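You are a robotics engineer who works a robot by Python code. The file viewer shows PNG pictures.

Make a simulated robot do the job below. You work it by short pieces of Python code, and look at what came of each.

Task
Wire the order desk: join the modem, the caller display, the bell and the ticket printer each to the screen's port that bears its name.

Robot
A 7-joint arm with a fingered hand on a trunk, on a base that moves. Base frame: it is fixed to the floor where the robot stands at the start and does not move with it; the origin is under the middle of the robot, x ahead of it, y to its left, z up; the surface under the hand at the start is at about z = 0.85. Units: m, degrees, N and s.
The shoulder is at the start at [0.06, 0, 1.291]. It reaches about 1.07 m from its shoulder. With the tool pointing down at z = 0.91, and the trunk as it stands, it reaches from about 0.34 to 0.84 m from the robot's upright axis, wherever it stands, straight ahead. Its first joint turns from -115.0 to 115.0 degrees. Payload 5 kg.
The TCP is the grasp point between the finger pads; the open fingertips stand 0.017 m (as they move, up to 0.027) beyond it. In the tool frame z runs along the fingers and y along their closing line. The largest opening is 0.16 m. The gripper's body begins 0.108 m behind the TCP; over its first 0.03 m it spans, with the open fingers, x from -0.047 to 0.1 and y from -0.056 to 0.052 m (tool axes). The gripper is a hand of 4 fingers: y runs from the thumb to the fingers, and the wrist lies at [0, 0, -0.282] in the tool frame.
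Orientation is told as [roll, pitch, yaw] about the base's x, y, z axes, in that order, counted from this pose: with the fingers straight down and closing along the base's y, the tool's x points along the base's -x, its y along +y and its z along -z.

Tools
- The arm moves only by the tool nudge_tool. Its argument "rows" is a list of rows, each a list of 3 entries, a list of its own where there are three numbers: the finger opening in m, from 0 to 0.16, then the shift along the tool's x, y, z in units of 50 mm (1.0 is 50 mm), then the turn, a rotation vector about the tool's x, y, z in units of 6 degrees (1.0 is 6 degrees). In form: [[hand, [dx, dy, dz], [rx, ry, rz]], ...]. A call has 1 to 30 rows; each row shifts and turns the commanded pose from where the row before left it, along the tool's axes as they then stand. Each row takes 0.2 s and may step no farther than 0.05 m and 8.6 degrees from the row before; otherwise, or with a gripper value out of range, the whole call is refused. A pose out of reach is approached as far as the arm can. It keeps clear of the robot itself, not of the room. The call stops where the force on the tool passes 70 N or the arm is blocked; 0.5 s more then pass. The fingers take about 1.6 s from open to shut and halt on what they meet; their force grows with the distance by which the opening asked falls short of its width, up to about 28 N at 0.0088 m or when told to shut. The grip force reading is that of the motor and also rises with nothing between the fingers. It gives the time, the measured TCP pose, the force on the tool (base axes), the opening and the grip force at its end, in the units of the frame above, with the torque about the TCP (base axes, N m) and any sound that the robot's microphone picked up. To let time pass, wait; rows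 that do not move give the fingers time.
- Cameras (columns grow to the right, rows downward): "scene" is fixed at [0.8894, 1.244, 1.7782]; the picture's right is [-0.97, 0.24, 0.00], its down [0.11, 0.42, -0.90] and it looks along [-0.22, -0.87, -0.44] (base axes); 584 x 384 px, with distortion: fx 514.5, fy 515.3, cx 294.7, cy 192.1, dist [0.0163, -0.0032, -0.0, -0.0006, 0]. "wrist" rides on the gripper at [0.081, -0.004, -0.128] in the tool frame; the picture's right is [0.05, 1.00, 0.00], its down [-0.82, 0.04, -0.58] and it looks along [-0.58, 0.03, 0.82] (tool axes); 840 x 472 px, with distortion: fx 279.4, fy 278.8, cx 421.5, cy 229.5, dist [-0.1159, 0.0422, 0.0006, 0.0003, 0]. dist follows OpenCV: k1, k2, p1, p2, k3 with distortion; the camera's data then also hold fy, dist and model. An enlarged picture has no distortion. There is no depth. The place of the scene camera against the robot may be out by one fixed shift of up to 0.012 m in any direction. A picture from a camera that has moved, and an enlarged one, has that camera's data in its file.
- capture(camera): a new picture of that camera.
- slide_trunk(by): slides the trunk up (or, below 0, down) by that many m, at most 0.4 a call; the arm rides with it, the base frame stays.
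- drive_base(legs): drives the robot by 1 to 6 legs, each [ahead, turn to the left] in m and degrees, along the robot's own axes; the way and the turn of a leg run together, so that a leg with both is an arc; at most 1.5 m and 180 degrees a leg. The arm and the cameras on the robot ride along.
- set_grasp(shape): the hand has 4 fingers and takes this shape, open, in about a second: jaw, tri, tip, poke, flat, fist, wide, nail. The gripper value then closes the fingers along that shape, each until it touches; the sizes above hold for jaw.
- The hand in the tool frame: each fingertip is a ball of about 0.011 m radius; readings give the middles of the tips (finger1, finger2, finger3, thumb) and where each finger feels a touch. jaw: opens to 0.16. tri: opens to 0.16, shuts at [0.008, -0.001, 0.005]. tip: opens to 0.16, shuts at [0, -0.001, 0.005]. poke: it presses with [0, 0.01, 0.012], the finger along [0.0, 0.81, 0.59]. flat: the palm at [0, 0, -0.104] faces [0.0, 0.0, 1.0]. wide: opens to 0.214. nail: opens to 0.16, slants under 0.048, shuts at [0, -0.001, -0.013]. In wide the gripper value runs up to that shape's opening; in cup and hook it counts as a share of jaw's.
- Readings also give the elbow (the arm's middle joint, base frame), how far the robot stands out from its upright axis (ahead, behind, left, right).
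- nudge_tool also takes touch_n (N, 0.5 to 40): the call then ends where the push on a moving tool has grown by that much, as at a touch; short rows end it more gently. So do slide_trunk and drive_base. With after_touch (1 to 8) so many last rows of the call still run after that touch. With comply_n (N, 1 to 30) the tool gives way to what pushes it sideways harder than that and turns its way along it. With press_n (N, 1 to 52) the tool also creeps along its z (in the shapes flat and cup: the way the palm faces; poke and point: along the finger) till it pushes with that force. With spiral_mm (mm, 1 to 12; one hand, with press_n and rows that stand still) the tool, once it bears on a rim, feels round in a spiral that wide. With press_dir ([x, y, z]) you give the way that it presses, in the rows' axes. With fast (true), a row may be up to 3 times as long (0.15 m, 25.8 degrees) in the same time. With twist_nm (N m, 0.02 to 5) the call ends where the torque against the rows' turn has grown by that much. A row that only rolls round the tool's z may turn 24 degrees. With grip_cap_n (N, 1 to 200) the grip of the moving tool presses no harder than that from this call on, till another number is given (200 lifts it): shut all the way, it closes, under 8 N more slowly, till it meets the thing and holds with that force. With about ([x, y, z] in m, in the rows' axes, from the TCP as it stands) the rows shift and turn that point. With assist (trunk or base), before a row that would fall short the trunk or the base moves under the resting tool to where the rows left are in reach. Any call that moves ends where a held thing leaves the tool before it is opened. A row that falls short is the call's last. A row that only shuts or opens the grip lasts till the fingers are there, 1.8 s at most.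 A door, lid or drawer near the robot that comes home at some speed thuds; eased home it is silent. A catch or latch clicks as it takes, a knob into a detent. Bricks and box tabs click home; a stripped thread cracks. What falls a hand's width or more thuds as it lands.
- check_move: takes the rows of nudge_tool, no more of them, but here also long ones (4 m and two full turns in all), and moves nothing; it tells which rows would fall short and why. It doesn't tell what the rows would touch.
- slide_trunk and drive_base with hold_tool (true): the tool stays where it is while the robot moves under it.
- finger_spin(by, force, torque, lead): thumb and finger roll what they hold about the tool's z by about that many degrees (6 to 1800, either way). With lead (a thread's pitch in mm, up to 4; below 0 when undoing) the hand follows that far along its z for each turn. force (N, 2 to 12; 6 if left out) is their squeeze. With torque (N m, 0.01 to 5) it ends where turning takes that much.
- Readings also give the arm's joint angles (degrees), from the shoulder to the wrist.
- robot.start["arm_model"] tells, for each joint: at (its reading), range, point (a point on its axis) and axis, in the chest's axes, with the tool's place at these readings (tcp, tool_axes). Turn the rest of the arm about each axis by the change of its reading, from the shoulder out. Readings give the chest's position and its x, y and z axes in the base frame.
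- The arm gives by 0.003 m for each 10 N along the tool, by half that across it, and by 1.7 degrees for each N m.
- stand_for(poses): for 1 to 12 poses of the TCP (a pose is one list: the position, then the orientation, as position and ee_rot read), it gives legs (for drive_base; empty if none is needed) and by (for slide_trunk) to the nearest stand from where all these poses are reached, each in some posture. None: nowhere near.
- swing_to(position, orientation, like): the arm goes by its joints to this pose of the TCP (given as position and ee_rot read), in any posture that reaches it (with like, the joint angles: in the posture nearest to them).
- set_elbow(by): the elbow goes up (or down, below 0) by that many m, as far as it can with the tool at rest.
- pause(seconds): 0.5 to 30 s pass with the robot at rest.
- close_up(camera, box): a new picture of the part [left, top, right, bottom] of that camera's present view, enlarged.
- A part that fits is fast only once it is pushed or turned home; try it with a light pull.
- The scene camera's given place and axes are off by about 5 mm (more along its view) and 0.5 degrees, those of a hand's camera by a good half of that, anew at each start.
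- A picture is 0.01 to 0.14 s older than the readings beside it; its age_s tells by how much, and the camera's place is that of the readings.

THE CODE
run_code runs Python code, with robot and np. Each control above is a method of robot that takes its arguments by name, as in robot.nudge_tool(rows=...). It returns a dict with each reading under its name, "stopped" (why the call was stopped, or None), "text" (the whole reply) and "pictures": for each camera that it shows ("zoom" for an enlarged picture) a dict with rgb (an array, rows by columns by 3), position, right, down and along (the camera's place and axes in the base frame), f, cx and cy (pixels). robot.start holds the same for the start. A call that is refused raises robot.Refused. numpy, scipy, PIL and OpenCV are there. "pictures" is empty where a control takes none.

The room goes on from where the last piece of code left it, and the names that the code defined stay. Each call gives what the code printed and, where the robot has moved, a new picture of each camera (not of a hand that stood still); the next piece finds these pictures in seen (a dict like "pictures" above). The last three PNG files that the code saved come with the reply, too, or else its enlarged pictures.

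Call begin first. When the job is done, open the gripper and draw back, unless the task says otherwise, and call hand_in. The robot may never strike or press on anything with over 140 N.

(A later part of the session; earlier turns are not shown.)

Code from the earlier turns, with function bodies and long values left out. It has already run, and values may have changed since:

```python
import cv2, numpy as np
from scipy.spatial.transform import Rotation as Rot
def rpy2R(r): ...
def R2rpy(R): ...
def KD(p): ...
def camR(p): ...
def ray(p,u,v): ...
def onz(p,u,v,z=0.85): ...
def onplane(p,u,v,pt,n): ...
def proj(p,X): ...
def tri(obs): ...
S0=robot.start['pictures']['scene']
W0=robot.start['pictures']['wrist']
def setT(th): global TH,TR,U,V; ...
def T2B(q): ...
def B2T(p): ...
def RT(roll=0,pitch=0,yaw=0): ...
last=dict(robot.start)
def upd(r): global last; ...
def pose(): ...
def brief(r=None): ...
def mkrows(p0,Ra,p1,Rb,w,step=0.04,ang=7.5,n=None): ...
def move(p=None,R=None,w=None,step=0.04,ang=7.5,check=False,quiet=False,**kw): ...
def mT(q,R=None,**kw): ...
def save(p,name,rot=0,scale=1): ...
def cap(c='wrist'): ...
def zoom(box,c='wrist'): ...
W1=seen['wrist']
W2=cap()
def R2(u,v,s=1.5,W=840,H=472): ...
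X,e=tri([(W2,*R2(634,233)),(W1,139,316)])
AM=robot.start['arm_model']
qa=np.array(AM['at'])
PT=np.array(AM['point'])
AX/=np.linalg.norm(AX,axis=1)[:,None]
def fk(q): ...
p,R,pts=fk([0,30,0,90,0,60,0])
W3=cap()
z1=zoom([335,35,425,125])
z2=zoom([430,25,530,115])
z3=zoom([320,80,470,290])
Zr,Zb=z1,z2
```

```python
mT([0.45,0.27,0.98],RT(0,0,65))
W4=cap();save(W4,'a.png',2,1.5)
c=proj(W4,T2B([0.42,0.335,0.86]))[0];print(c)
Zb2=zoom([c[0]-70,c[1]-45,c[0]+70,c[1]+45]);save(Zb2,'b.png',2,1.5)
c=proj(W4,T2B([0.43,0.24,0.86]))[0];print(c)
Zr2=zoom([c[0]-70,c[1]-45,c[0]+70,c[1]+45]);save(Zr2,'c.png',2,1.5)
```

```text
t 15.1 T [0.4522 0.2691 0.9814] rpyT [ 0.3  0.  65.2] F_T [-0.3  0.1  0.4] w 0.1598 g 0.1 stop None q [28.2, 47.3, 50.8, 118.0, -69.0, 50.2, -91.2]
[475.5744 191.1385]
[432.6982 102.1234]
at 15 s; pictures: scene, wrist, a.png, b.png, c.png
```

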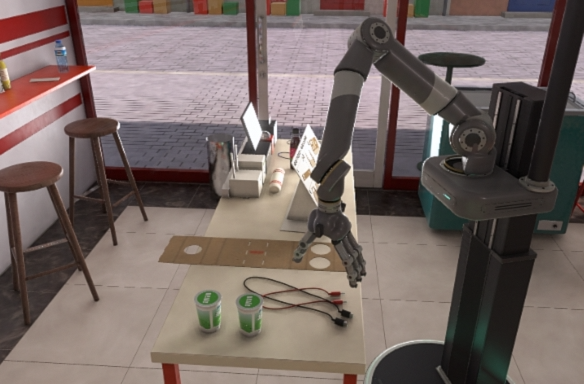

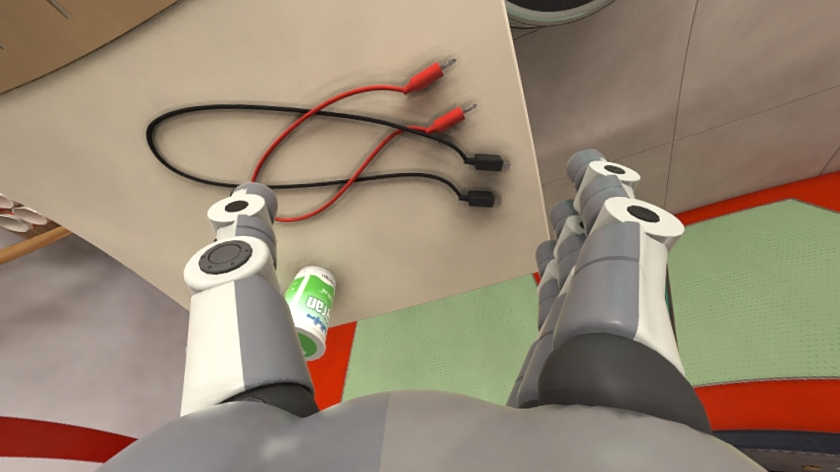

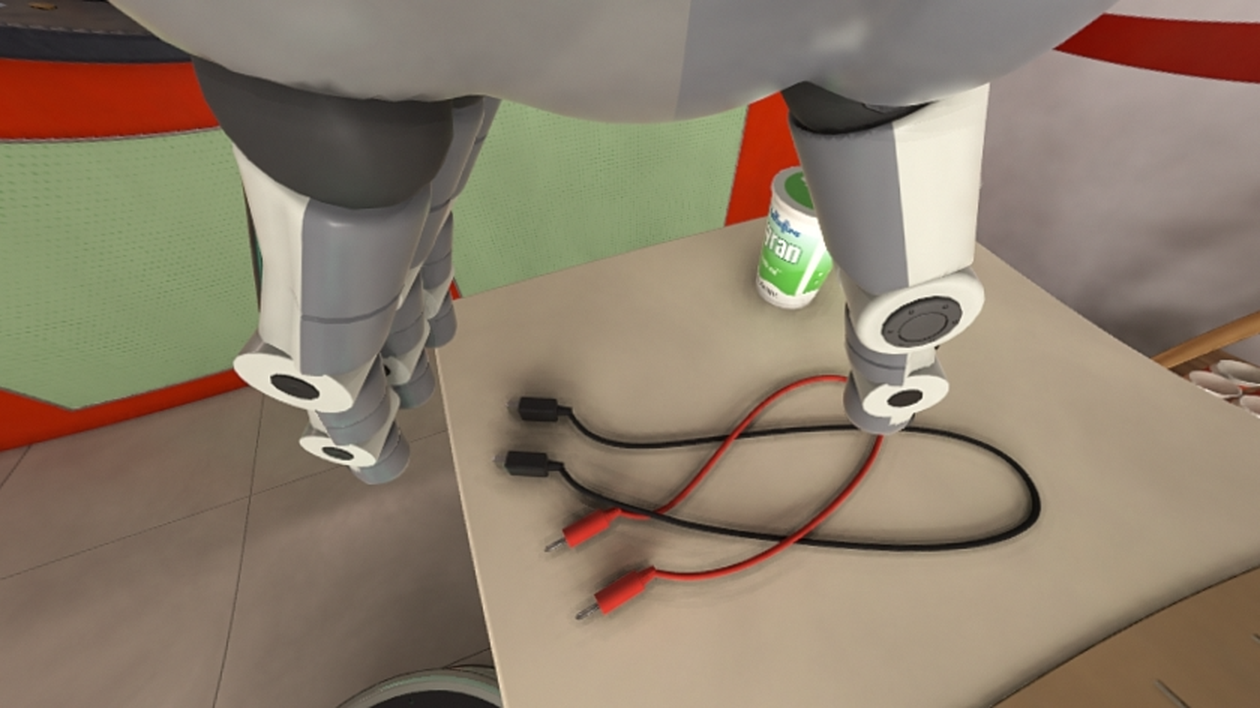

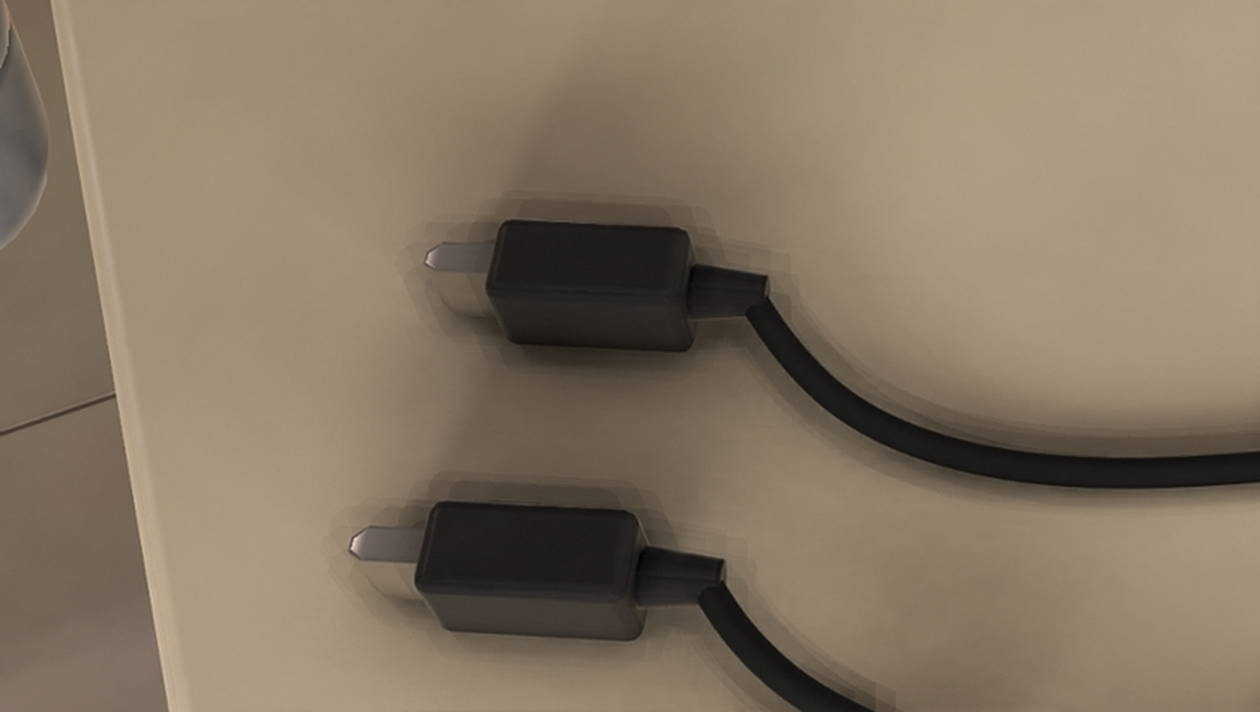

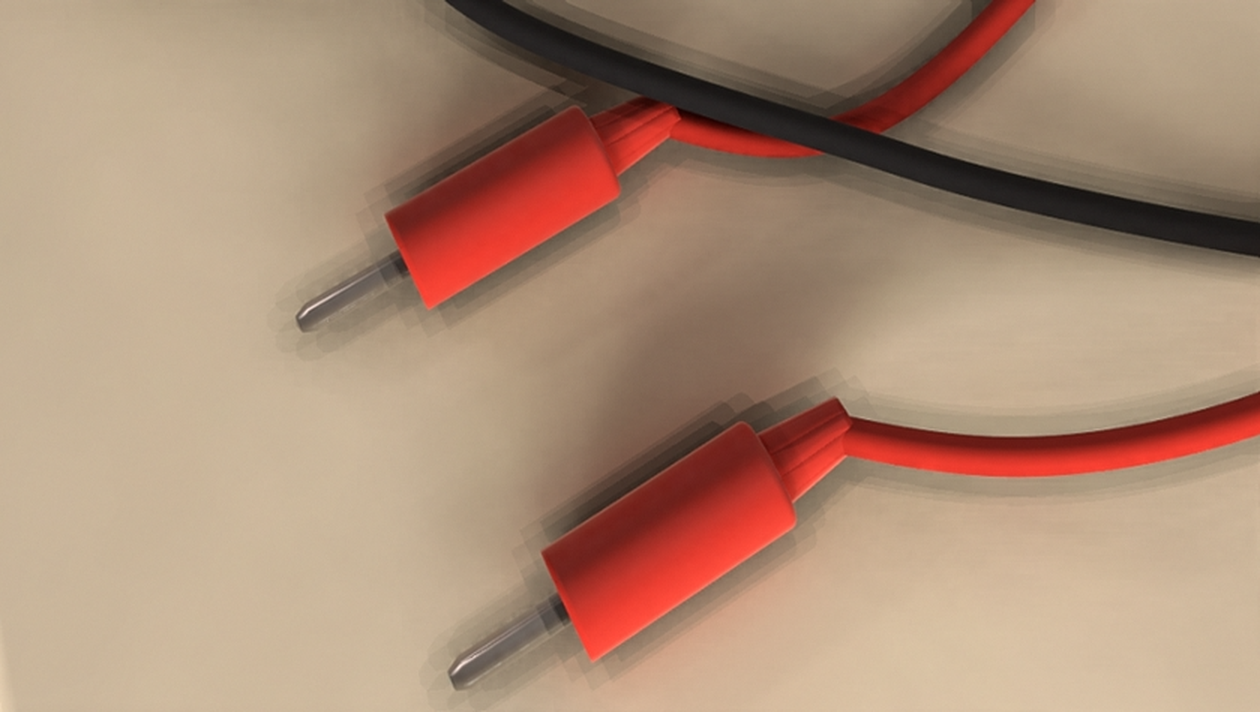

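```python
def Zp(u,v,s=1.5): return R2(u,v,s,840,475)
def tT(obs,name=''):
    X,e=tri(obs);print(name,B2T(X),e);return B2T(X)
a=tT([(Zb,*Zp(414,424)),(Zb2,*Zp(427,258))],'blackA tip top')
b=tT([(Zb,*Zp(684,618)),(Zb2,*Zp(350,545))],'blackB tip top')
a1=tT([(Zb,*Zp(430,328)),(Zb2,*Zp(502,222))],'A front top L')
a2=tT([(Zb,*Zp(495,370)),(Zb2,*Zp(488,292))],'A front top R')
a3=tT([(Zb,*Zp(617,173)),(Zb2,*Zp(686,300))],'A back top R')
a4=tT([(Zb,*Zp(550,134)),(Zb2,*Zp(686,229))],'A back top L')
a5=tT([(Zb,*Zp(520,380)),(Zb2,*Zp(510,343))],'A front bot R')
print(np.linalg.norm(a1-a2),np.linalg.norm(a2-a3),np.linalg.norm(a2-a5))
r1=tT([(Zr,*Zp(808,550)),(Zr2,*Zp(454,680))],'redA tip')
r2=tT([(Zr,*Zp(785,426)),(Zr2,*Zp(568,605))],'redA front')
r3=tT([(Zr,*Zp(742,200)),(Zr2,*Zp(772,472))],'redA back')
r4=tT([(Zr,*Zp(724,122)),(Zr2,*Zp(843,412))],'redA boot')
print(np.linalg.norm(r1-r2),np.linalg.norm(r2-r3),np.linalg.norm(r3-r4))
print('red dia',np.linalg.norm(onz(Zr,*Zp(737,429),.857)-onz(Zr,*Zp(830,418),.857)),'pin',np.linalg.norm(onz(Zr,*Zp(778,480),.857)-onz(Zr,*Zp(807,477),.857)))
print('black blade',np.linalg.norm(onz(Zb2,*Zp(400,526),a[2])-onz(Zb2,*Zp(398,561),a[2])))
def plen(p,pts,z=0.852):
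    X=np.array([B2T(onz(p,*R2(u,v),z)) for u,v in pts]);return np.linalg.norm(np.diff(X,axis=0),axis=1).sum()
print('black',plen(W3,[(537,554),(575,544),(605,505),(635,420),(665,350),(700,297),(735,283),(765,297),(771,335),(750,390),(710,465),(660,535),(620,577),(590,587)]))
print('red',plen(W3,[(655,552),(667,515),(645,455),(620,400),(615,350),(630,325),(655,320),(690,345),(720,405),(735,470),(730,520),(715,545)]))
print('blue',plen(W2,[(700,617),(725,605),(748,560),(762,480),(775,440),(795,432),(812,450),(805,510),(780,590),(758,627),(733,636)]))
print('gray',plen(W2,[(947,595),(945,560),(915,510),(890,470),(897,450),(920,462),(950,515),(972,575),(978,597)]))
```

```text
blackA tip top [0.3956 0.3557 0.8624] [0.0024, 0.0024]
blackB tip top [0.3784 0.3193 0.8632] [0.0024, 0.0024]
A front top L [0.406  0.3556 0.865 ] [0.0027, 0.0027]
A front top R [0.4019 0.3467 0.8638] [0.0026, 0.0026]
A back top R [0.425  0.3358 0.8637] [0.003, 0.003]
A back top L [0.4284 0.3449 0.8658] [0.0025, 0.0025]
A front bot R [0.4017 0.3468 0.8495] [0.0026, 0.0026]
0.009829881881090708 0.025582281912273686 0.014272872767411559
redA tip [0.3993 0.2158 0.8557] [0.0026, 0.0026]
redA front [0.4125 0.2176 0.8561] [0.0028, 0.0028]
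redA back [0.438  0.2212 0.8569] [0.0025, 0.0025]
redA boot [0.4473 0.2235 0.8594] [0.0026, 0.0026]
0.013383832415223337 0.02577121060566565 0.009874534609521412
red dia 0.01195833066011418 pin 0.00366768362021862
black blade 0.0045161078919228855
black 0.6625389325119126
red 0.4475245344134967
blue 0.6715173044659181
gray 0.448399587602339
at 15 s; pictures: none, as the robot has not moved
```

```python
def snap(c='wrist'):
    r=robot.capture(camera=c);p=r['pictures'][c]
    if 'position' in r: upd(r)
    p['tcp']=pose();return p
mT([0.45,0.2,1.22],RT(0,0,30),quiet=True)
CAL=[]
for q,o in [([0.47,-0.15,1.2],(0,0,20)),([0.45,-0.25,1.2],(0,-15,0)),([0.42,-0.22,1.2],(0,10,-25)),([0.47,-0.2,1.2],(0,0,-60)),([0.47,-0.22,1.21],(0,15,-95)),([0.47,-0.25,1.22],(15,10,-130)),([0.47,-0.28,1.22],(0,15,-170)),([0.45,-0.22,1.22],(-15,15,-140)),([0.45,-0.2,1.2],(15,0,-70)),([0.45,-0.18,1.2],(-20,0,-20))]:
    mT(q,RT(*o));robot.pause(seconds=0.5);CAL.append(snap())
im=np.vstack([np.hstack([cv2.resize(p['rgb'],None,fx=.5,fy=.5) for p in CAL[i:i+2]]) for i in range(0,10,2)]);save(im,'a.png')
r=robot.capture(camera='wrist');print(r.keys())
```

```text
t 19.3 T [ 0.4704 -0.1508  1.2023] rpyT [-0.3 -0.1 19.8] F_T [-0.3 -0.2 -0.8] w 0.1598 g 0.0 stop None q [103.6, 22.7, 74.3, 115.1, -45.1, 71.3, -128.8]
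t 21.1 T [ 0.4491 -0.25    1.1985] rpyT [  0.4 -14.9  -0.2] F_T [ 0.6 -0.5  0.4] w 0.1598 g 0.1 stop None q [110.0, 9.7, 55.1, 120.4, -10.9, 49.3, -141.8]
t 23.0 T [ 0.4186 -0.2218  1.2019] rpyT [ -0.4  10.1 -24.9] F_T [-0.   0.4 -0.4] w 0.1598 g 0.1 stop None q [85.5, 17.2, 40.4, 108.8, -35.9, 81.2, -109.7]
t 24.9 T [ 0.4721 -0.1988  1.1986] rpyT [  0.1   0.2 -59.9] F_T [-0.2  0.3 -0.5] w 0.1598 g 0.1 stop None q [78.3, 14.0, 36.3, 111.3, -28.1, 67.8, -68.0]
t 27.0 T [ 0.4687 -0.2216  1.2115] rpyT [  0.4  14.8 -95.1] F_T [-0.3 -0.9 -0.1] w 0.1598 g 0.1 stop None q [80.7, 19.1, 29.7, 103.4, -18.3, 78.9, -52.6]
t 29.1 T [ 0.4713 -0.2494  1.2201] rpyT [  14.9   10.2 -129.9] F_T [ 0.4 -0.1  0.2] w 0.1598 g 0.0 stop None q [79.9, 4.6, 24.3, 119.5, -1.4, 48.0, -16.2]
t 31.3 T [ 0.4698 -0.2797  1.219 ] rpyT [  -0.1   14.9 -170.2] F_T [0.6 0.5 0.5] w 0.1598 g 0.0 stop None q [80.8, 10.7, 22.2, 111.7, -5.6, 57.6, 18.1]
t 33.2 T [ 0.4505 -0.2198  1.2195] rpyT [ -14.7   14.9 -139.5] F_T [0.5 1.1 0.5] w 0.1598 g 0.0 stop None q [81.7, 19.2, 26.5, 102.8, -15.3, 85.2, -18.2]
t 36.1 T [ 0.4505 -0.2002  1.2016] rpyT [ 14.8   0.  -70. ] F_T [ 0.2 -0.  -0.2] w 0.1598 g 0.1 stop None q [88.2, 4.7, 34.2, 122.3, -1.1, 54.0, -78.6]
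t 38.7 T [ 0.4494 -0.18    1.2004] rpyT [-20.    0.1 -20.2] F_T [ 0.3 -0.1 -0.4] w 0.1598 g 0.0 stop None q [71.6, 11.8, 42.6, 117.6, -51.8, 72.3, -83.5]
dict_keys(['stopped', 'text', 'taken', 'pictures'])
at 39 s; pictures: scene, wrist, a.png
```

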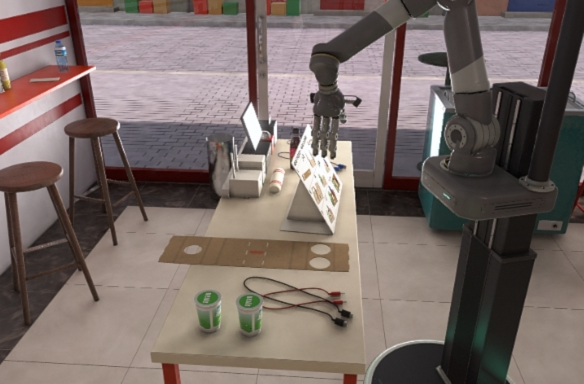

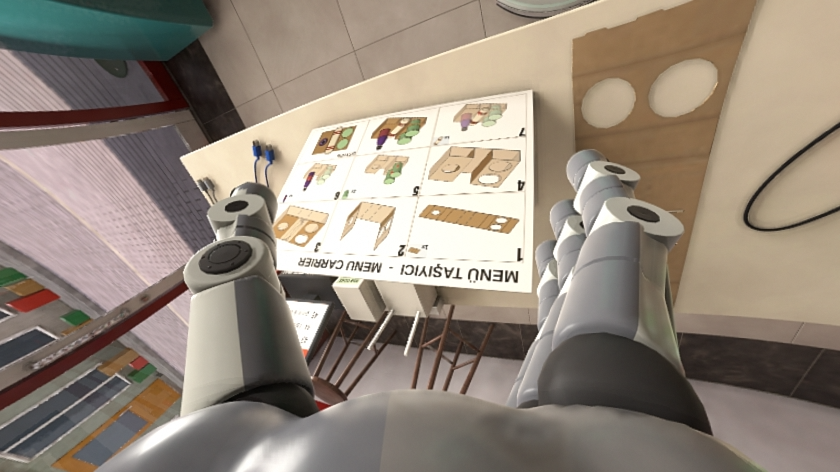

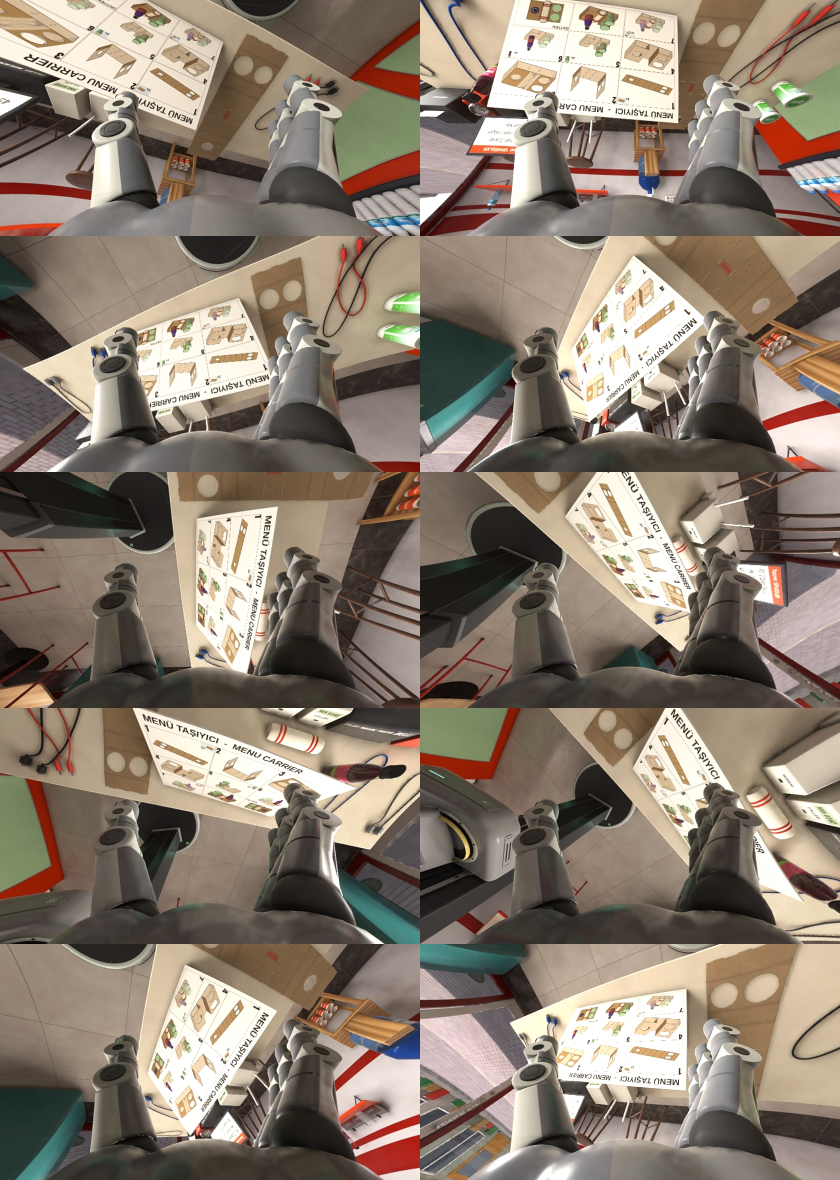

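```python
from scipy.optimize import least_squares
sTL=T2B([0.5854,-0.1352,1.1091]);sTR=T2B([0.5526,-0.556,1.1105]);sBL=T2B([0.4329,-0.1261,0.8511])
ex=(sTR-sTL);Lx=np.linalg.norm(ex);ex/=Lx;ey=sBL-sTL;ey-=ex*(ey@ex);Ly=np.linalg.norm(ey);ey/=Ly
res=0.0007
gx,gy=np.meshgrid(np.arange(0,Lx,res),np.arange(0,Ly,res))
GP=sTL+gx[...,None]*ex+gy[...,None]*ey
handmask=np.full((472,840),255,np.uint8)
cv2.fillPoly(handmask,[np.array([(175,420),(178,260),(200,200),(230,172),(285,178),(285,270),(325,400),(500,400),(530,240),(545,195),(560,145),(610,145),(650,170),(692,215),(690,410),(840,472),(0,472)])],0)
def rect(p):
    uv=proj(p,GP.reshape(-1,3)).reshape(GP.shape[:2]+(2,)).astype(np.float32)
    g=cv2.cvtColor(p['rgb'],cv2.COLOR_RGB2GRAY)
    return cv2.remap(g,uv[...,0],uv[...,1],cv2.INTER_CUBIC),cv2.remap(handmask,uv[...,0],uv[...,1],cv2.INTER_NEAREST)
views=CAL+[W1,W0,W2]
RC=[rect(p) for p in views]
ref,refm=RC[10]
pts=cv2.goodFeaturesToTrack(ref,150,0.05,14,mask=cv2.erode(refm,np.ones((41,41))))[:,0].astype(int)
obs=[];h=18;s=20
for j,(x,y) in enumerate(pts):
    if x<h+s or y<h+s or x>=ref.shape[1]-h-s-1 or y>=ref.shape[0]-h-s-1: continue
    t=cv2.GaussianBlur(ref,(0,0),1)[y-h:y+h+1,x-h:x+h+1]
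    for i,(g,m) in enumerate(RC):
        if m[y-h-8:y+h+9,x-h-8:x+h+9].min()==0: continue
        cc=cv2.matchTemplate(cv2.GaussianBlur(g,(0,0),1)[y-h-s:y+h+s+1,x-h-s:x+h+s+1],t,cv2.TM_CCOEFF_NORMED)
        _,mx,_,(a,b)=cv2.minMaxLoc(cc)
        if mx<0.8 or a in(0,2*s) or b in(0,2*s): continue
        da=0.5*(cc[b,a-1]-cc[b,a+1])/(cc[b,a-1]-2*mx+cc[b,a+1]);db=0.5*(cc[b-1,a]-cc[b+1,a])/(cc[b-1,a]-2*mx+cc[b+1,a])
        X=sTL+(x+a-s+da)*res*ex+(y+b-s+db)*res*ey
        obs.append((i,x*res,y*res,*proj(views[i],X)[0]))
obs=np.array(obs);print(np.bincount(obs[:,0].astype(int)))
def corr(p,c,dv=None):
    q=dict(p);Rc=camR(p);pos=np.array(p['position'])+Rc@c[:3];Rc=Rc@Rot.from_rotvec(c[3:6]).as_matrix()
    if dv is not None: pos=pos+dv[:3];Rc=Rot.from_rotvec(dv[3:]).as_matrix()@Rc
    q['position']=pos;q['right'],q['down'],q['along']=Rc.T;return q
uq,inv=np.unique(obs[:,1:3],axis=0,return_inverse=True);inv=inv.ravel()
def resid(x,full=False):
    c=x[:6];pl=x[6:12];hh=x[12:18];dv=x[18:].reshape(-1,6)
    Rp=Rot.from_rotvec(pl[3:]).as_matrix();out=[]
    a,b=obs[:,1]-.2,obs[:,2]-.15;den=1+hh[4]*a+hh[5]*b
    a2=(a+hh[0]*a+hh[1]*b)/den+.2;b2=(b+hh[2]*a+hh[3]*b)/den+.15
    X=sTL+pl[:3]+(a2[:,None]*ex+b2[:,None]*ey)@Rp.T
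    for i,p in enumerate(views):
        k=obs[:,0]==i
        if k.any(): out.append(((proj(corr(p,c,dv[i]),X[k])-obs[k,3:5])/0.3).ravel())
    if full: return out
    return np.concatenate(out+[(dv[:,:3]/0.0004).ravel(),(dv[:,3:]/0.001).ravel(),hh*1])
sol=least_squares(resid,np.zeros(18+6*len(views)),loss='soft_l1',x_scale=1e-3)
CC=sol.x[:6];print(CC[:3]*1000,np.degrees(CC[3:]),sol.x[6:18]);print([round(float(np.sqrt((o**2).mean())*.3),2) for o in resid(sol.x,True)])
dv=sol.x[18:].reshape(-1,6);print(np.c_[dv[:,:3]*1000,np.degrees(dv[:,3:])].round(2))
J=sol.jac;sd=np.sqrt(np.diag(np.linalg.pinv(J.T@J)))[:6];print(sd[:3]*1000,np.degrees(sd[3:]))
print(tri([(corr(Zb,CC),*Zp(414,424)),(corr(Zb2,CC),*Zp(427,258))]),tri([(corr(Zr,CC),*Zp(808,550)),(corr(Zr2,CC),*Zp(454,680))]))
for p in CAL[:4]:
    t,R=p['tcp'];print(R.T@(p['position']-t),(R.T@camR(p)).T.ravel())
```

```text
[68 84 74 86 87 81 76 47 88 81 86 49 55]
[ 3.3983  0.1555 -1.5904] [-0.3508  0.0491  0.0097] [ 0.0009  0.0054  0.0063 -0.0017 -0.0107  0.0033 -0.0061  0.0019  0.0021 -0.0046 -0.0102 -0.0072]
[0.32, 0.99, 1.04, 0.2, 1.65, 1.32, 1.02, 1.54, 0.19, 0.79, 0.04, 0.3, 0.49]
[[-1.16  0.26  1.18 -0.03  0.04 -0.15]
 [ 0.28 -0.08 -0.44 -0.01  0.02 -0.03]
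 [ 0.79 -0.5  -0.76  0.   -0.04 -0.  ]
 [-0.12 -0.16  0.6  -0.01 -0.04  0.  ]
 [-0.39  0.5  -0.21  0.06 -0.01 -0.  ]
 [ 0.29  0.76 -0.14  0.05 -0.03  0.08]
 [ 0.82 -0.76  0.04 -0.    0.04 -0.06]
 [-0.73 -0.06  0.54 -0.01  0.07 -0.01]
 [ 0.06 -0.74 -0.36 -0.05  0.01  0.01]
 [ 0.12 -0.04 -0.32  0.04 -0.02  0.12]
 [-0.48  0.15 -0.02 -0.04 -0.05  0.06]
 [ 0.5   0.19  0.66 -0.01  0.05  0.02]
 [-0.3   0.17  0.09  0.09  0.01 -0.02]]
[0.2767 0.5272 0.8972] [0.0314 0.0489 0.0723]
(array([0.4874, 0.2156, 0.8649]), [0.0004, 0.0004]) (array([0.4468, 0.0818, 0.857 ]), [0.0005, 0.0005])
[ 0.0805 -0.0035 -0.1264] [ 0.0546  0.9985  0.0002 -0.8145  0.0446 -0.5784 -0.5776  0.0314  0.8157]
[ 0.082  -0.0042 -0.1283] [ 0.0536  0.9985  0.0006 -0.8159  0.0442 -0.5764 -0.5756  0.0304  0.8172]
[ 0.0828 -0.0039 -0.1273] [ 0.0555  0.9984 -0.0008 -0.8153  0.0448 -0.5774 -0.5765  0.0327  0.8165]
[ 0.0816 -0.0054 -0.1272] [ 0.0559  0.9984 -0.0004 -0.8151  0.0454 -0.5776 -0.5767  0.0326  0.8164]
at 39 s; pictures: none, as the robot has not moved
```

```python
def fix(p):
    q=corr(p,CC);q['raw']=p;return q
def snap(c='wrist'):
    p=robot.capture(camera=c)['pictures'][c]
    if c=='wrist': p=fix(p)
    p['tcp']=pose();return p
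def zoom(box,c='wrist'):
    p=robot.close_up(camera=c,box=[int(b) for b in box])['pictures']['zoom']
    if c=='wrist': p=fix(p)
    p['tcp']=pose();return p
for i in range(3):
    r=upd(robot.pause(seconds=0.5));p=cap();t,R=pose();print(r['position'],r['ee_rot'],p['position'],R.T@(p['position']-t))
r=mT([0.35,-0.25,1.25],RT(0,0,-60))
p=r['pictures']['wrist'];t,R=pose();print(p['position'],R.T@(p['position']-t),cap()['position'])
r=upd(robot.drive_base(legs=[[0,-108.4]],hold_tool=True));print(r['text'])
```

```text
[0.3697, -0.313, 1.2001] [-19.8, 0.3, -38.8] [ 0.3296 -0.2299  1.3211] [ 0.084  -0.0035 -0.1269]
[0.3697, -0.313, 1.2001] [-19.8, 0.3, -38.8] [ 0.3296 -0.2299  1.3211] [ 0.084  -0.0035 -0.1269]
[0.3697, -0.313, 1.2001] [-19.8, 0.3, -38.8] [ 0.3296 -0.2299  1.3211] [ 0.084  -0.0035 -0.1269]
t 42.4 T [ 0.3491 -0.2483  1.2488] rpyT [  0.2  -0.5 -60. ] F_T [ 0.2 -0.8 -0.8] w 0.1598 g 0.1 stop None q [89.6, -2.2, 28.0, 119.7, -18.8, 72.6, -94.0]
Traceback (most recent call last):
  File "code13", line 15, in <module>
    p=r['pictures']['wrist'];t,R=pose();print(p['position'],R.T@(p['position']-t),cap()['position'])
      ~~~~~~~~~~~~~^^^^^^^^^
KeyError: 'wrist'
at 42 s; pictures: scene, wrist
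```

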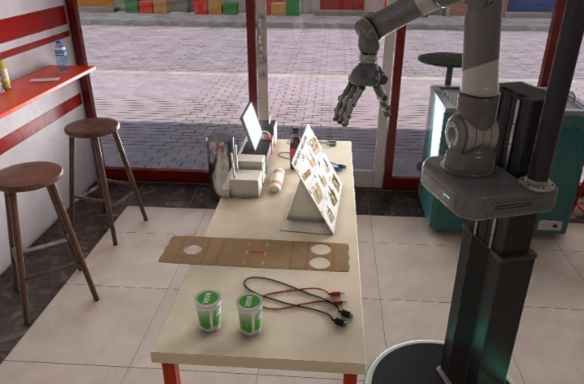

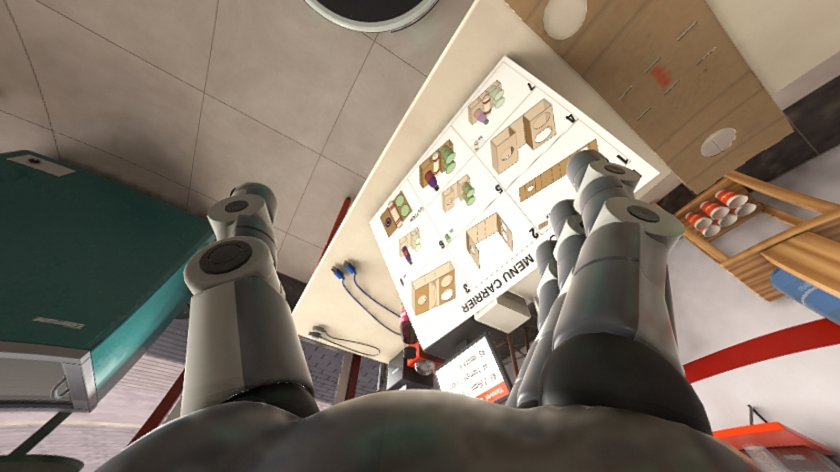

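```python
r=upd(robot.drive_base(legs=[[0,-108.4]],hold_tool=True));print(r['text'])
```

```text
t: 52.5
position: [0.2564, -0.3427, 1.2474]
ee_rot: [-0.2, -0.1, -78.0]
contact_force: [-0.2, -0.9, 0.9]
ft_torque: [-0.05, -0.02, -0.03]
width: 0.1598
gripper_force: 0.1
shape: jaw
fingertips: [[0.0298, 0.0897, 0.0059], [0.0007, 0.0904, 0.0053], [-0.0296, 0.0899, 0.0062], [0.0004, -0.0926, 0.0037]]
joint angles: [55.9, -14.5, 65.2, 123.3, -6.5, 75.0, -99.0]
elbow: [0.0982, -0.0079, 1.6692]
trunk travel left (down, up): [-0.899, 0.091]
robot x, y, heading: [0.0025, -0.0019, -68.0]
stands out: [0.473, 0.302, 0.345, 0.345]
chest position: [0.0013, -0.0004, 1.291]
chest axes: [[0.3741, -0.9274, -0.0001], [0.9274, 0.3741, 0.0002], [-0.0001, -0.0001, 1.0]]
cut short: leg 1
at 52 s; pictures: scene, wrist
```

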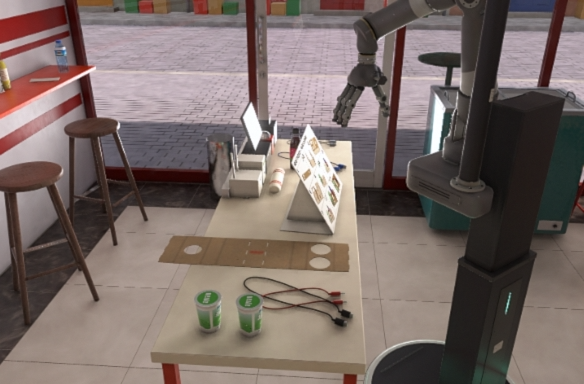

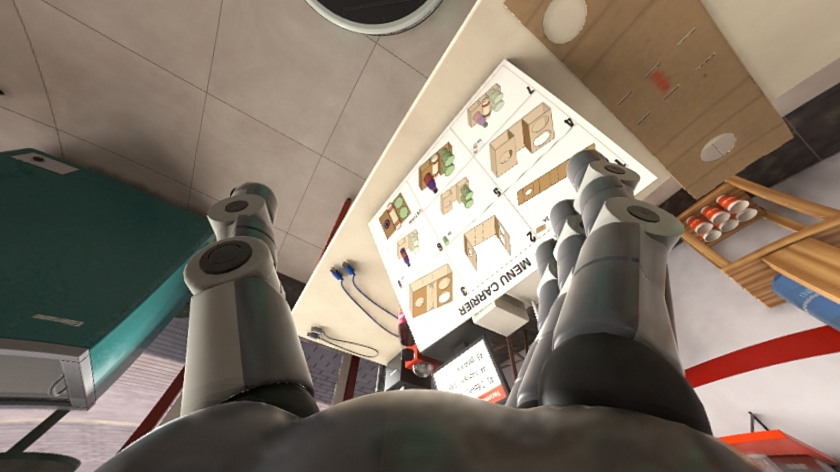

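```python
r=upd(robot.drive_base(legs=[[0,-40.4]]));print(r['robot x, y, heading'],r['stands out'],r['stopped'])
r=upd(robot.drive_base(legs=[[0.5,0]]));print(r['text'])
print(B2T([*r['robot x, y, heading'][:2],0]));brief()
```

```text
[0.0033, -0.0012, -108.4] [0.472, 0.302, 0.345, 0.345] None
t: 57.6
position: [-0.1861, -0.8976, 1.2466]
ee_rot: [-0.2, 0.0, -118.4]
contact_force: [-0.2, 0.6, -0.8]
ft_torque: [0.07, -0.05, -0.02]
width: 0.1598
gripper_force: 0.1
shape: jaw
fingertips: [[0.0298, 0.0897, 0.0059], [0.0007, 0.0904, 0.0053], [-0.0296, 0.0899, 0.0062], [0.0004, -0.0926, 0.0037]]
joint angles: [55.8, -14.4, 65.1, 123.3, -6.6, 75.0, -99.0]
elbow: [-0.0918, -0.5374, 1.6698]
trunk travel left (down, up): [-0.899, 0.091]
robot x, y, heading: [-0.1588, -0.468, -108.4]
stands out: [0.474, 0.302, 0.345, 0.345]
chest position: [-0.1569, -0.4728, 1.2899]
chest axes: [[-0.3172, -0.9484, -0.0013], [0.9484, -0.3172, -0.0001], [-0.0003, -0.0013, 1.0]]
[-0.003  -0.4942  0.    ]
t 57.6 T [ 0.1067 -0.9105  1.2466] rpyT [  -0.2    0.  -100. ] F_T [-0.4  0.5 -0.8] w 0.1598 g 0.1 stop None q [55.8, -14.4, 65.1, 123.3, -6.6, 75.0, -99.0]
at 58 s; pictures: scene, wrist
```

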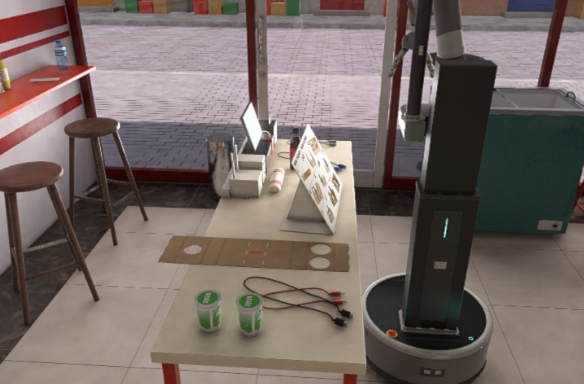

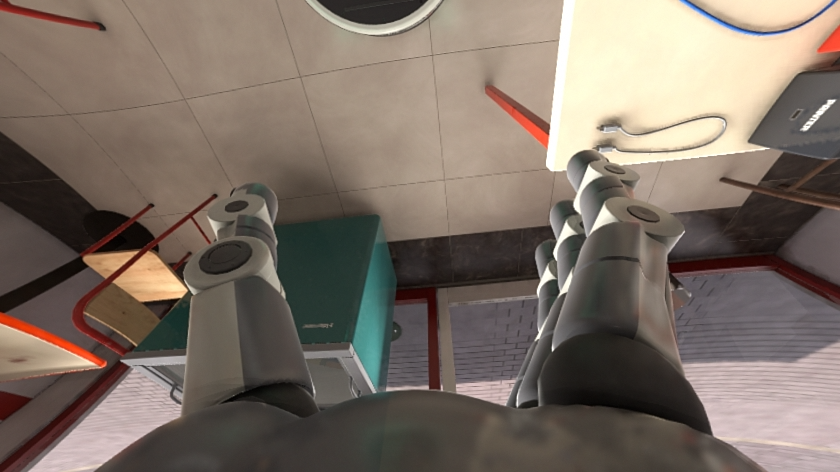

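```python
mT([0.48,-0.88,1.2],RT(0,0,-20))
mT([0.56,-0.88,1.04],RT(0,-25,0),check=True)
```

```text
t 60.3 T [ 0.4804 -0.8777  1.2012] rpyT [ -0.2   0.1 -19.7] F_T [-0.9 -0.6 -0.4] w 0.1598 g 0.1 stop None q [-15.5, 40.5, 61.2, 89.2, -61.9, 86.2, -103.0]
every row is in reach
fingertips at the last pose, as now bent (base frame): [[0.259, -0.92, 1.022], [0.285, -0.929, 1.035], [0.311, -0.938, 1.048], [0.226, -1.101, 1.036]]
at 60 s; pictures: scene, wrist
```

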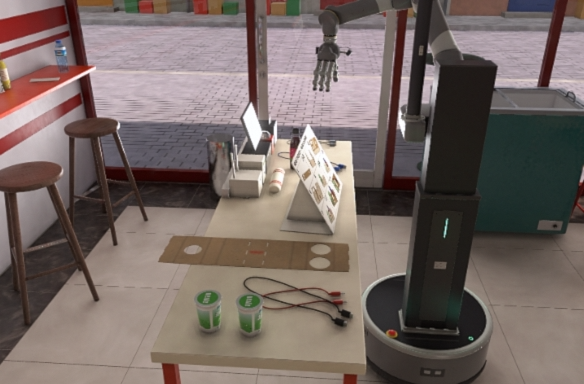

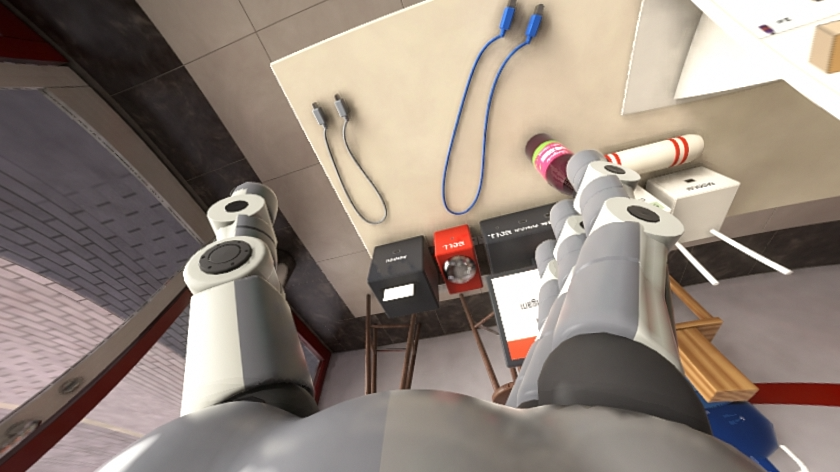

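```python
def zat(q,hw=50,c='wrist',ref=None):
    ref=ref or snap(c)
    raw=ref.get('raw',ref)
    u,v=proj(ref,T2B(q))[0]
    hh=hw*0.565
    return zoom([u-hw,v-hh,u+hw,v+hh],c)
mT([0.56,-0.9,1.04],RT(0,-25,0))
mT([0.57,-0.9,0.98],RT(0,-25,0))
W5=snap();save(W5,'a.png',2,1.5)
P1=zat([0.737,-0.98,0.9],90,ref=W5);save(P1,'b.png',2,1.5)
P2=zat([0.737,-0.76,0.9],90,ref=W5);save(P2,'c.png',2,1.5)
```

```text
t 61.9 T [ 0.5606 -0.9018  1.0397] rpyT [  0.2 -25.1  -0.3] F_T [-0.1  0.5 -0.6] w 0.1598 g 0.0 stop None q [-9.6, 58.7, 60.9, 100.3, -72.2, 40.4, -95.7]
t 62.7 T [ 0.5693 -0.8998  0.9779] rpyT [  0.2 -25.2  -0.2] F_T [-0.2 -0.4  0.8] w 0.1598 g 0.0 stop None q [-13.6, 63.7, 55.5, 98.4, -77.1, 35.2, -90.3]
at 63 s; pictures: scene, wrist, a.png, b.png, c.png
```

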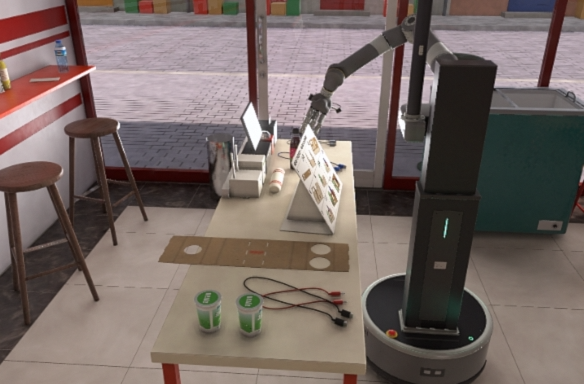

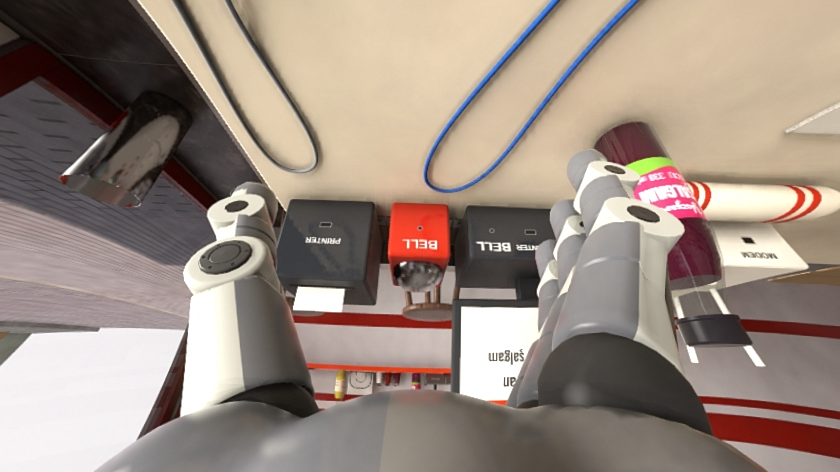

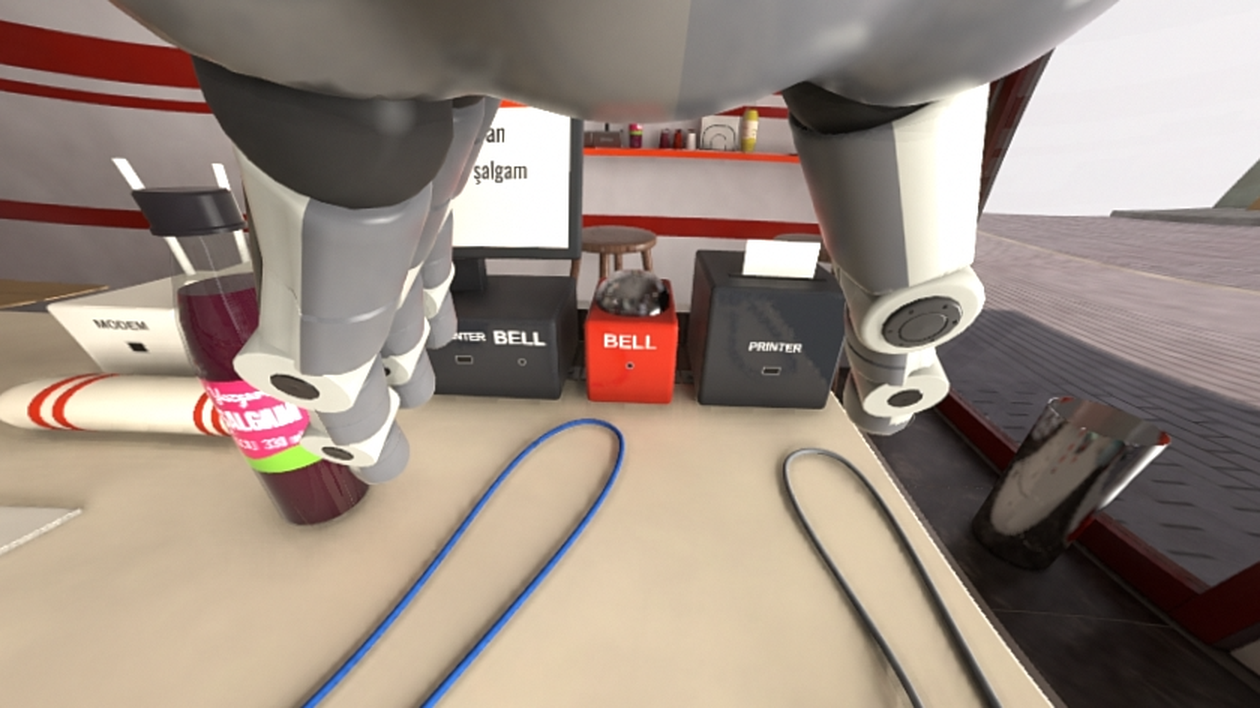

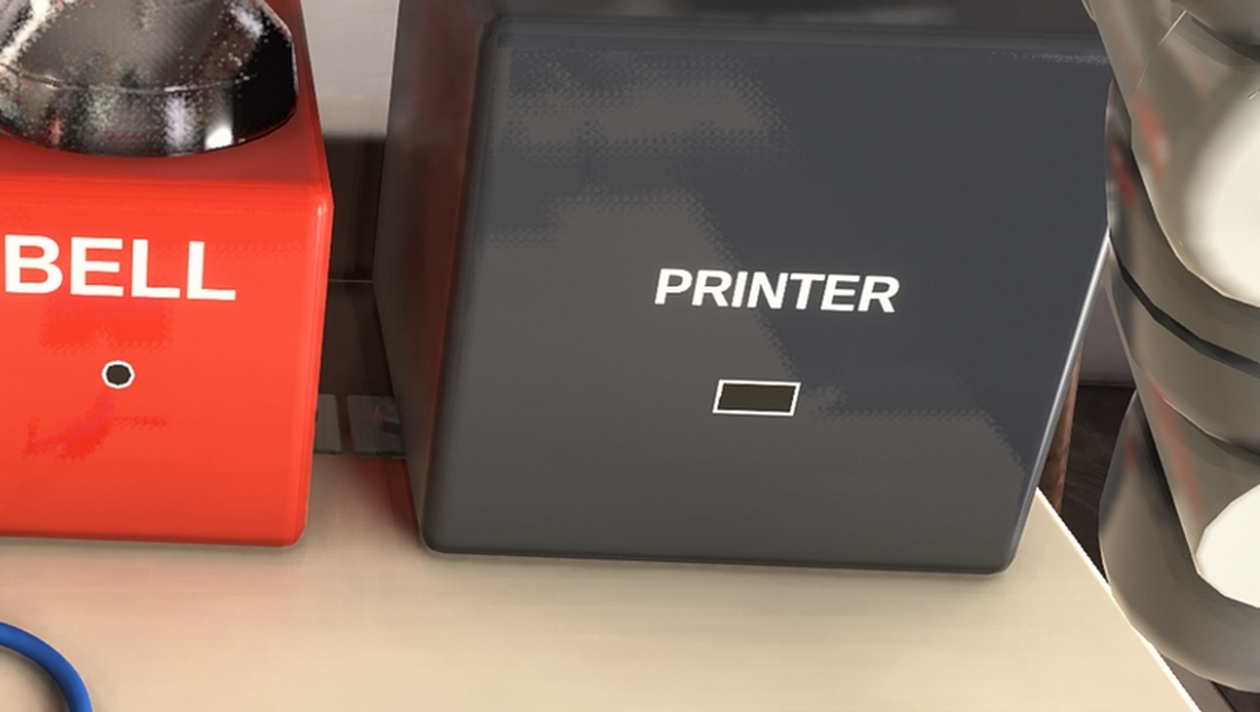

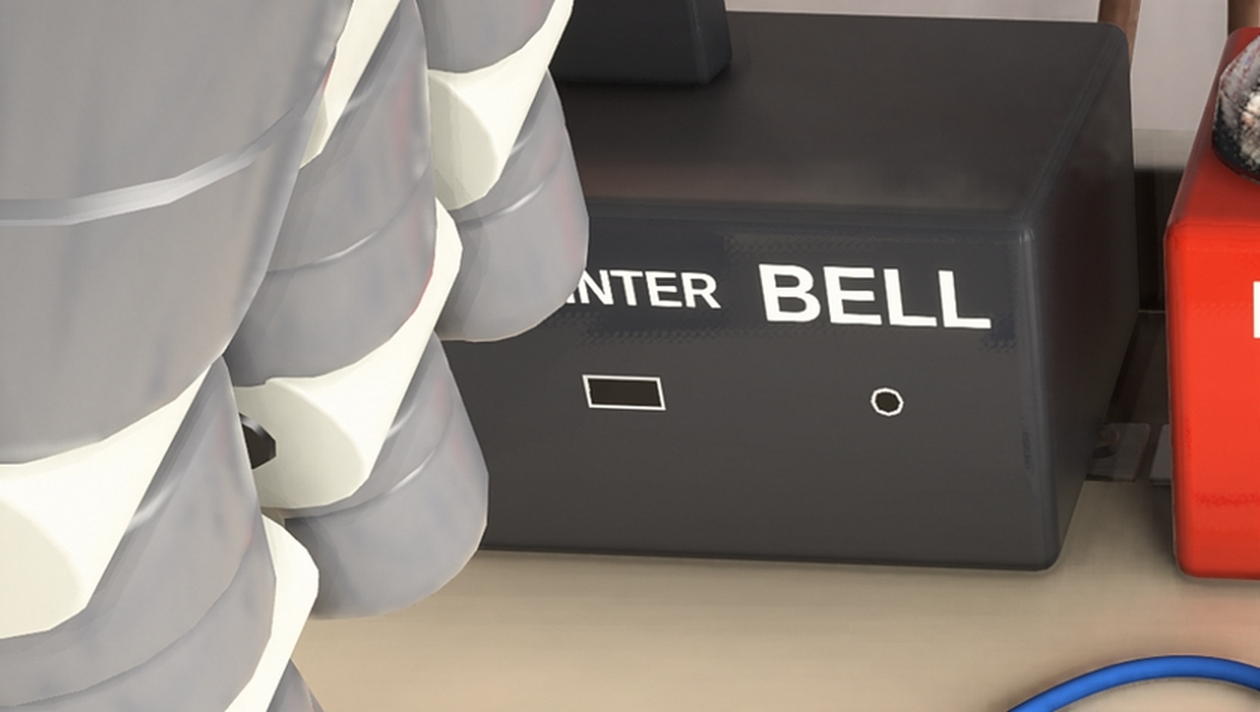

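```python
mT([0.63,-0.89,1.02],RT(0,-5,10))
W6=snap();save(W6,'a.png',2,1.5)
P3=zat([0.737,-0.98,0.9],90,ref=W6);save(P3,'b.png',2,1.5)
P4=zat([0.737,-0.76,0.9],90,ref=W6);save(P4,'c.png',2,1.5)
```

```text
t 64.0 T [ 0.6309 -0.8878  1.0222] rpyT [-0.2 -4.8 10. ] F_T [-0.9  0.   0.3] w 0.1598 g 0.2 stop None q [-35.3, 66.5, 51.9, 66.8, -70.9, 75.5, -125.5]
at 64 s; pictures: scene, wrist, a.png, b.png, c.png
```

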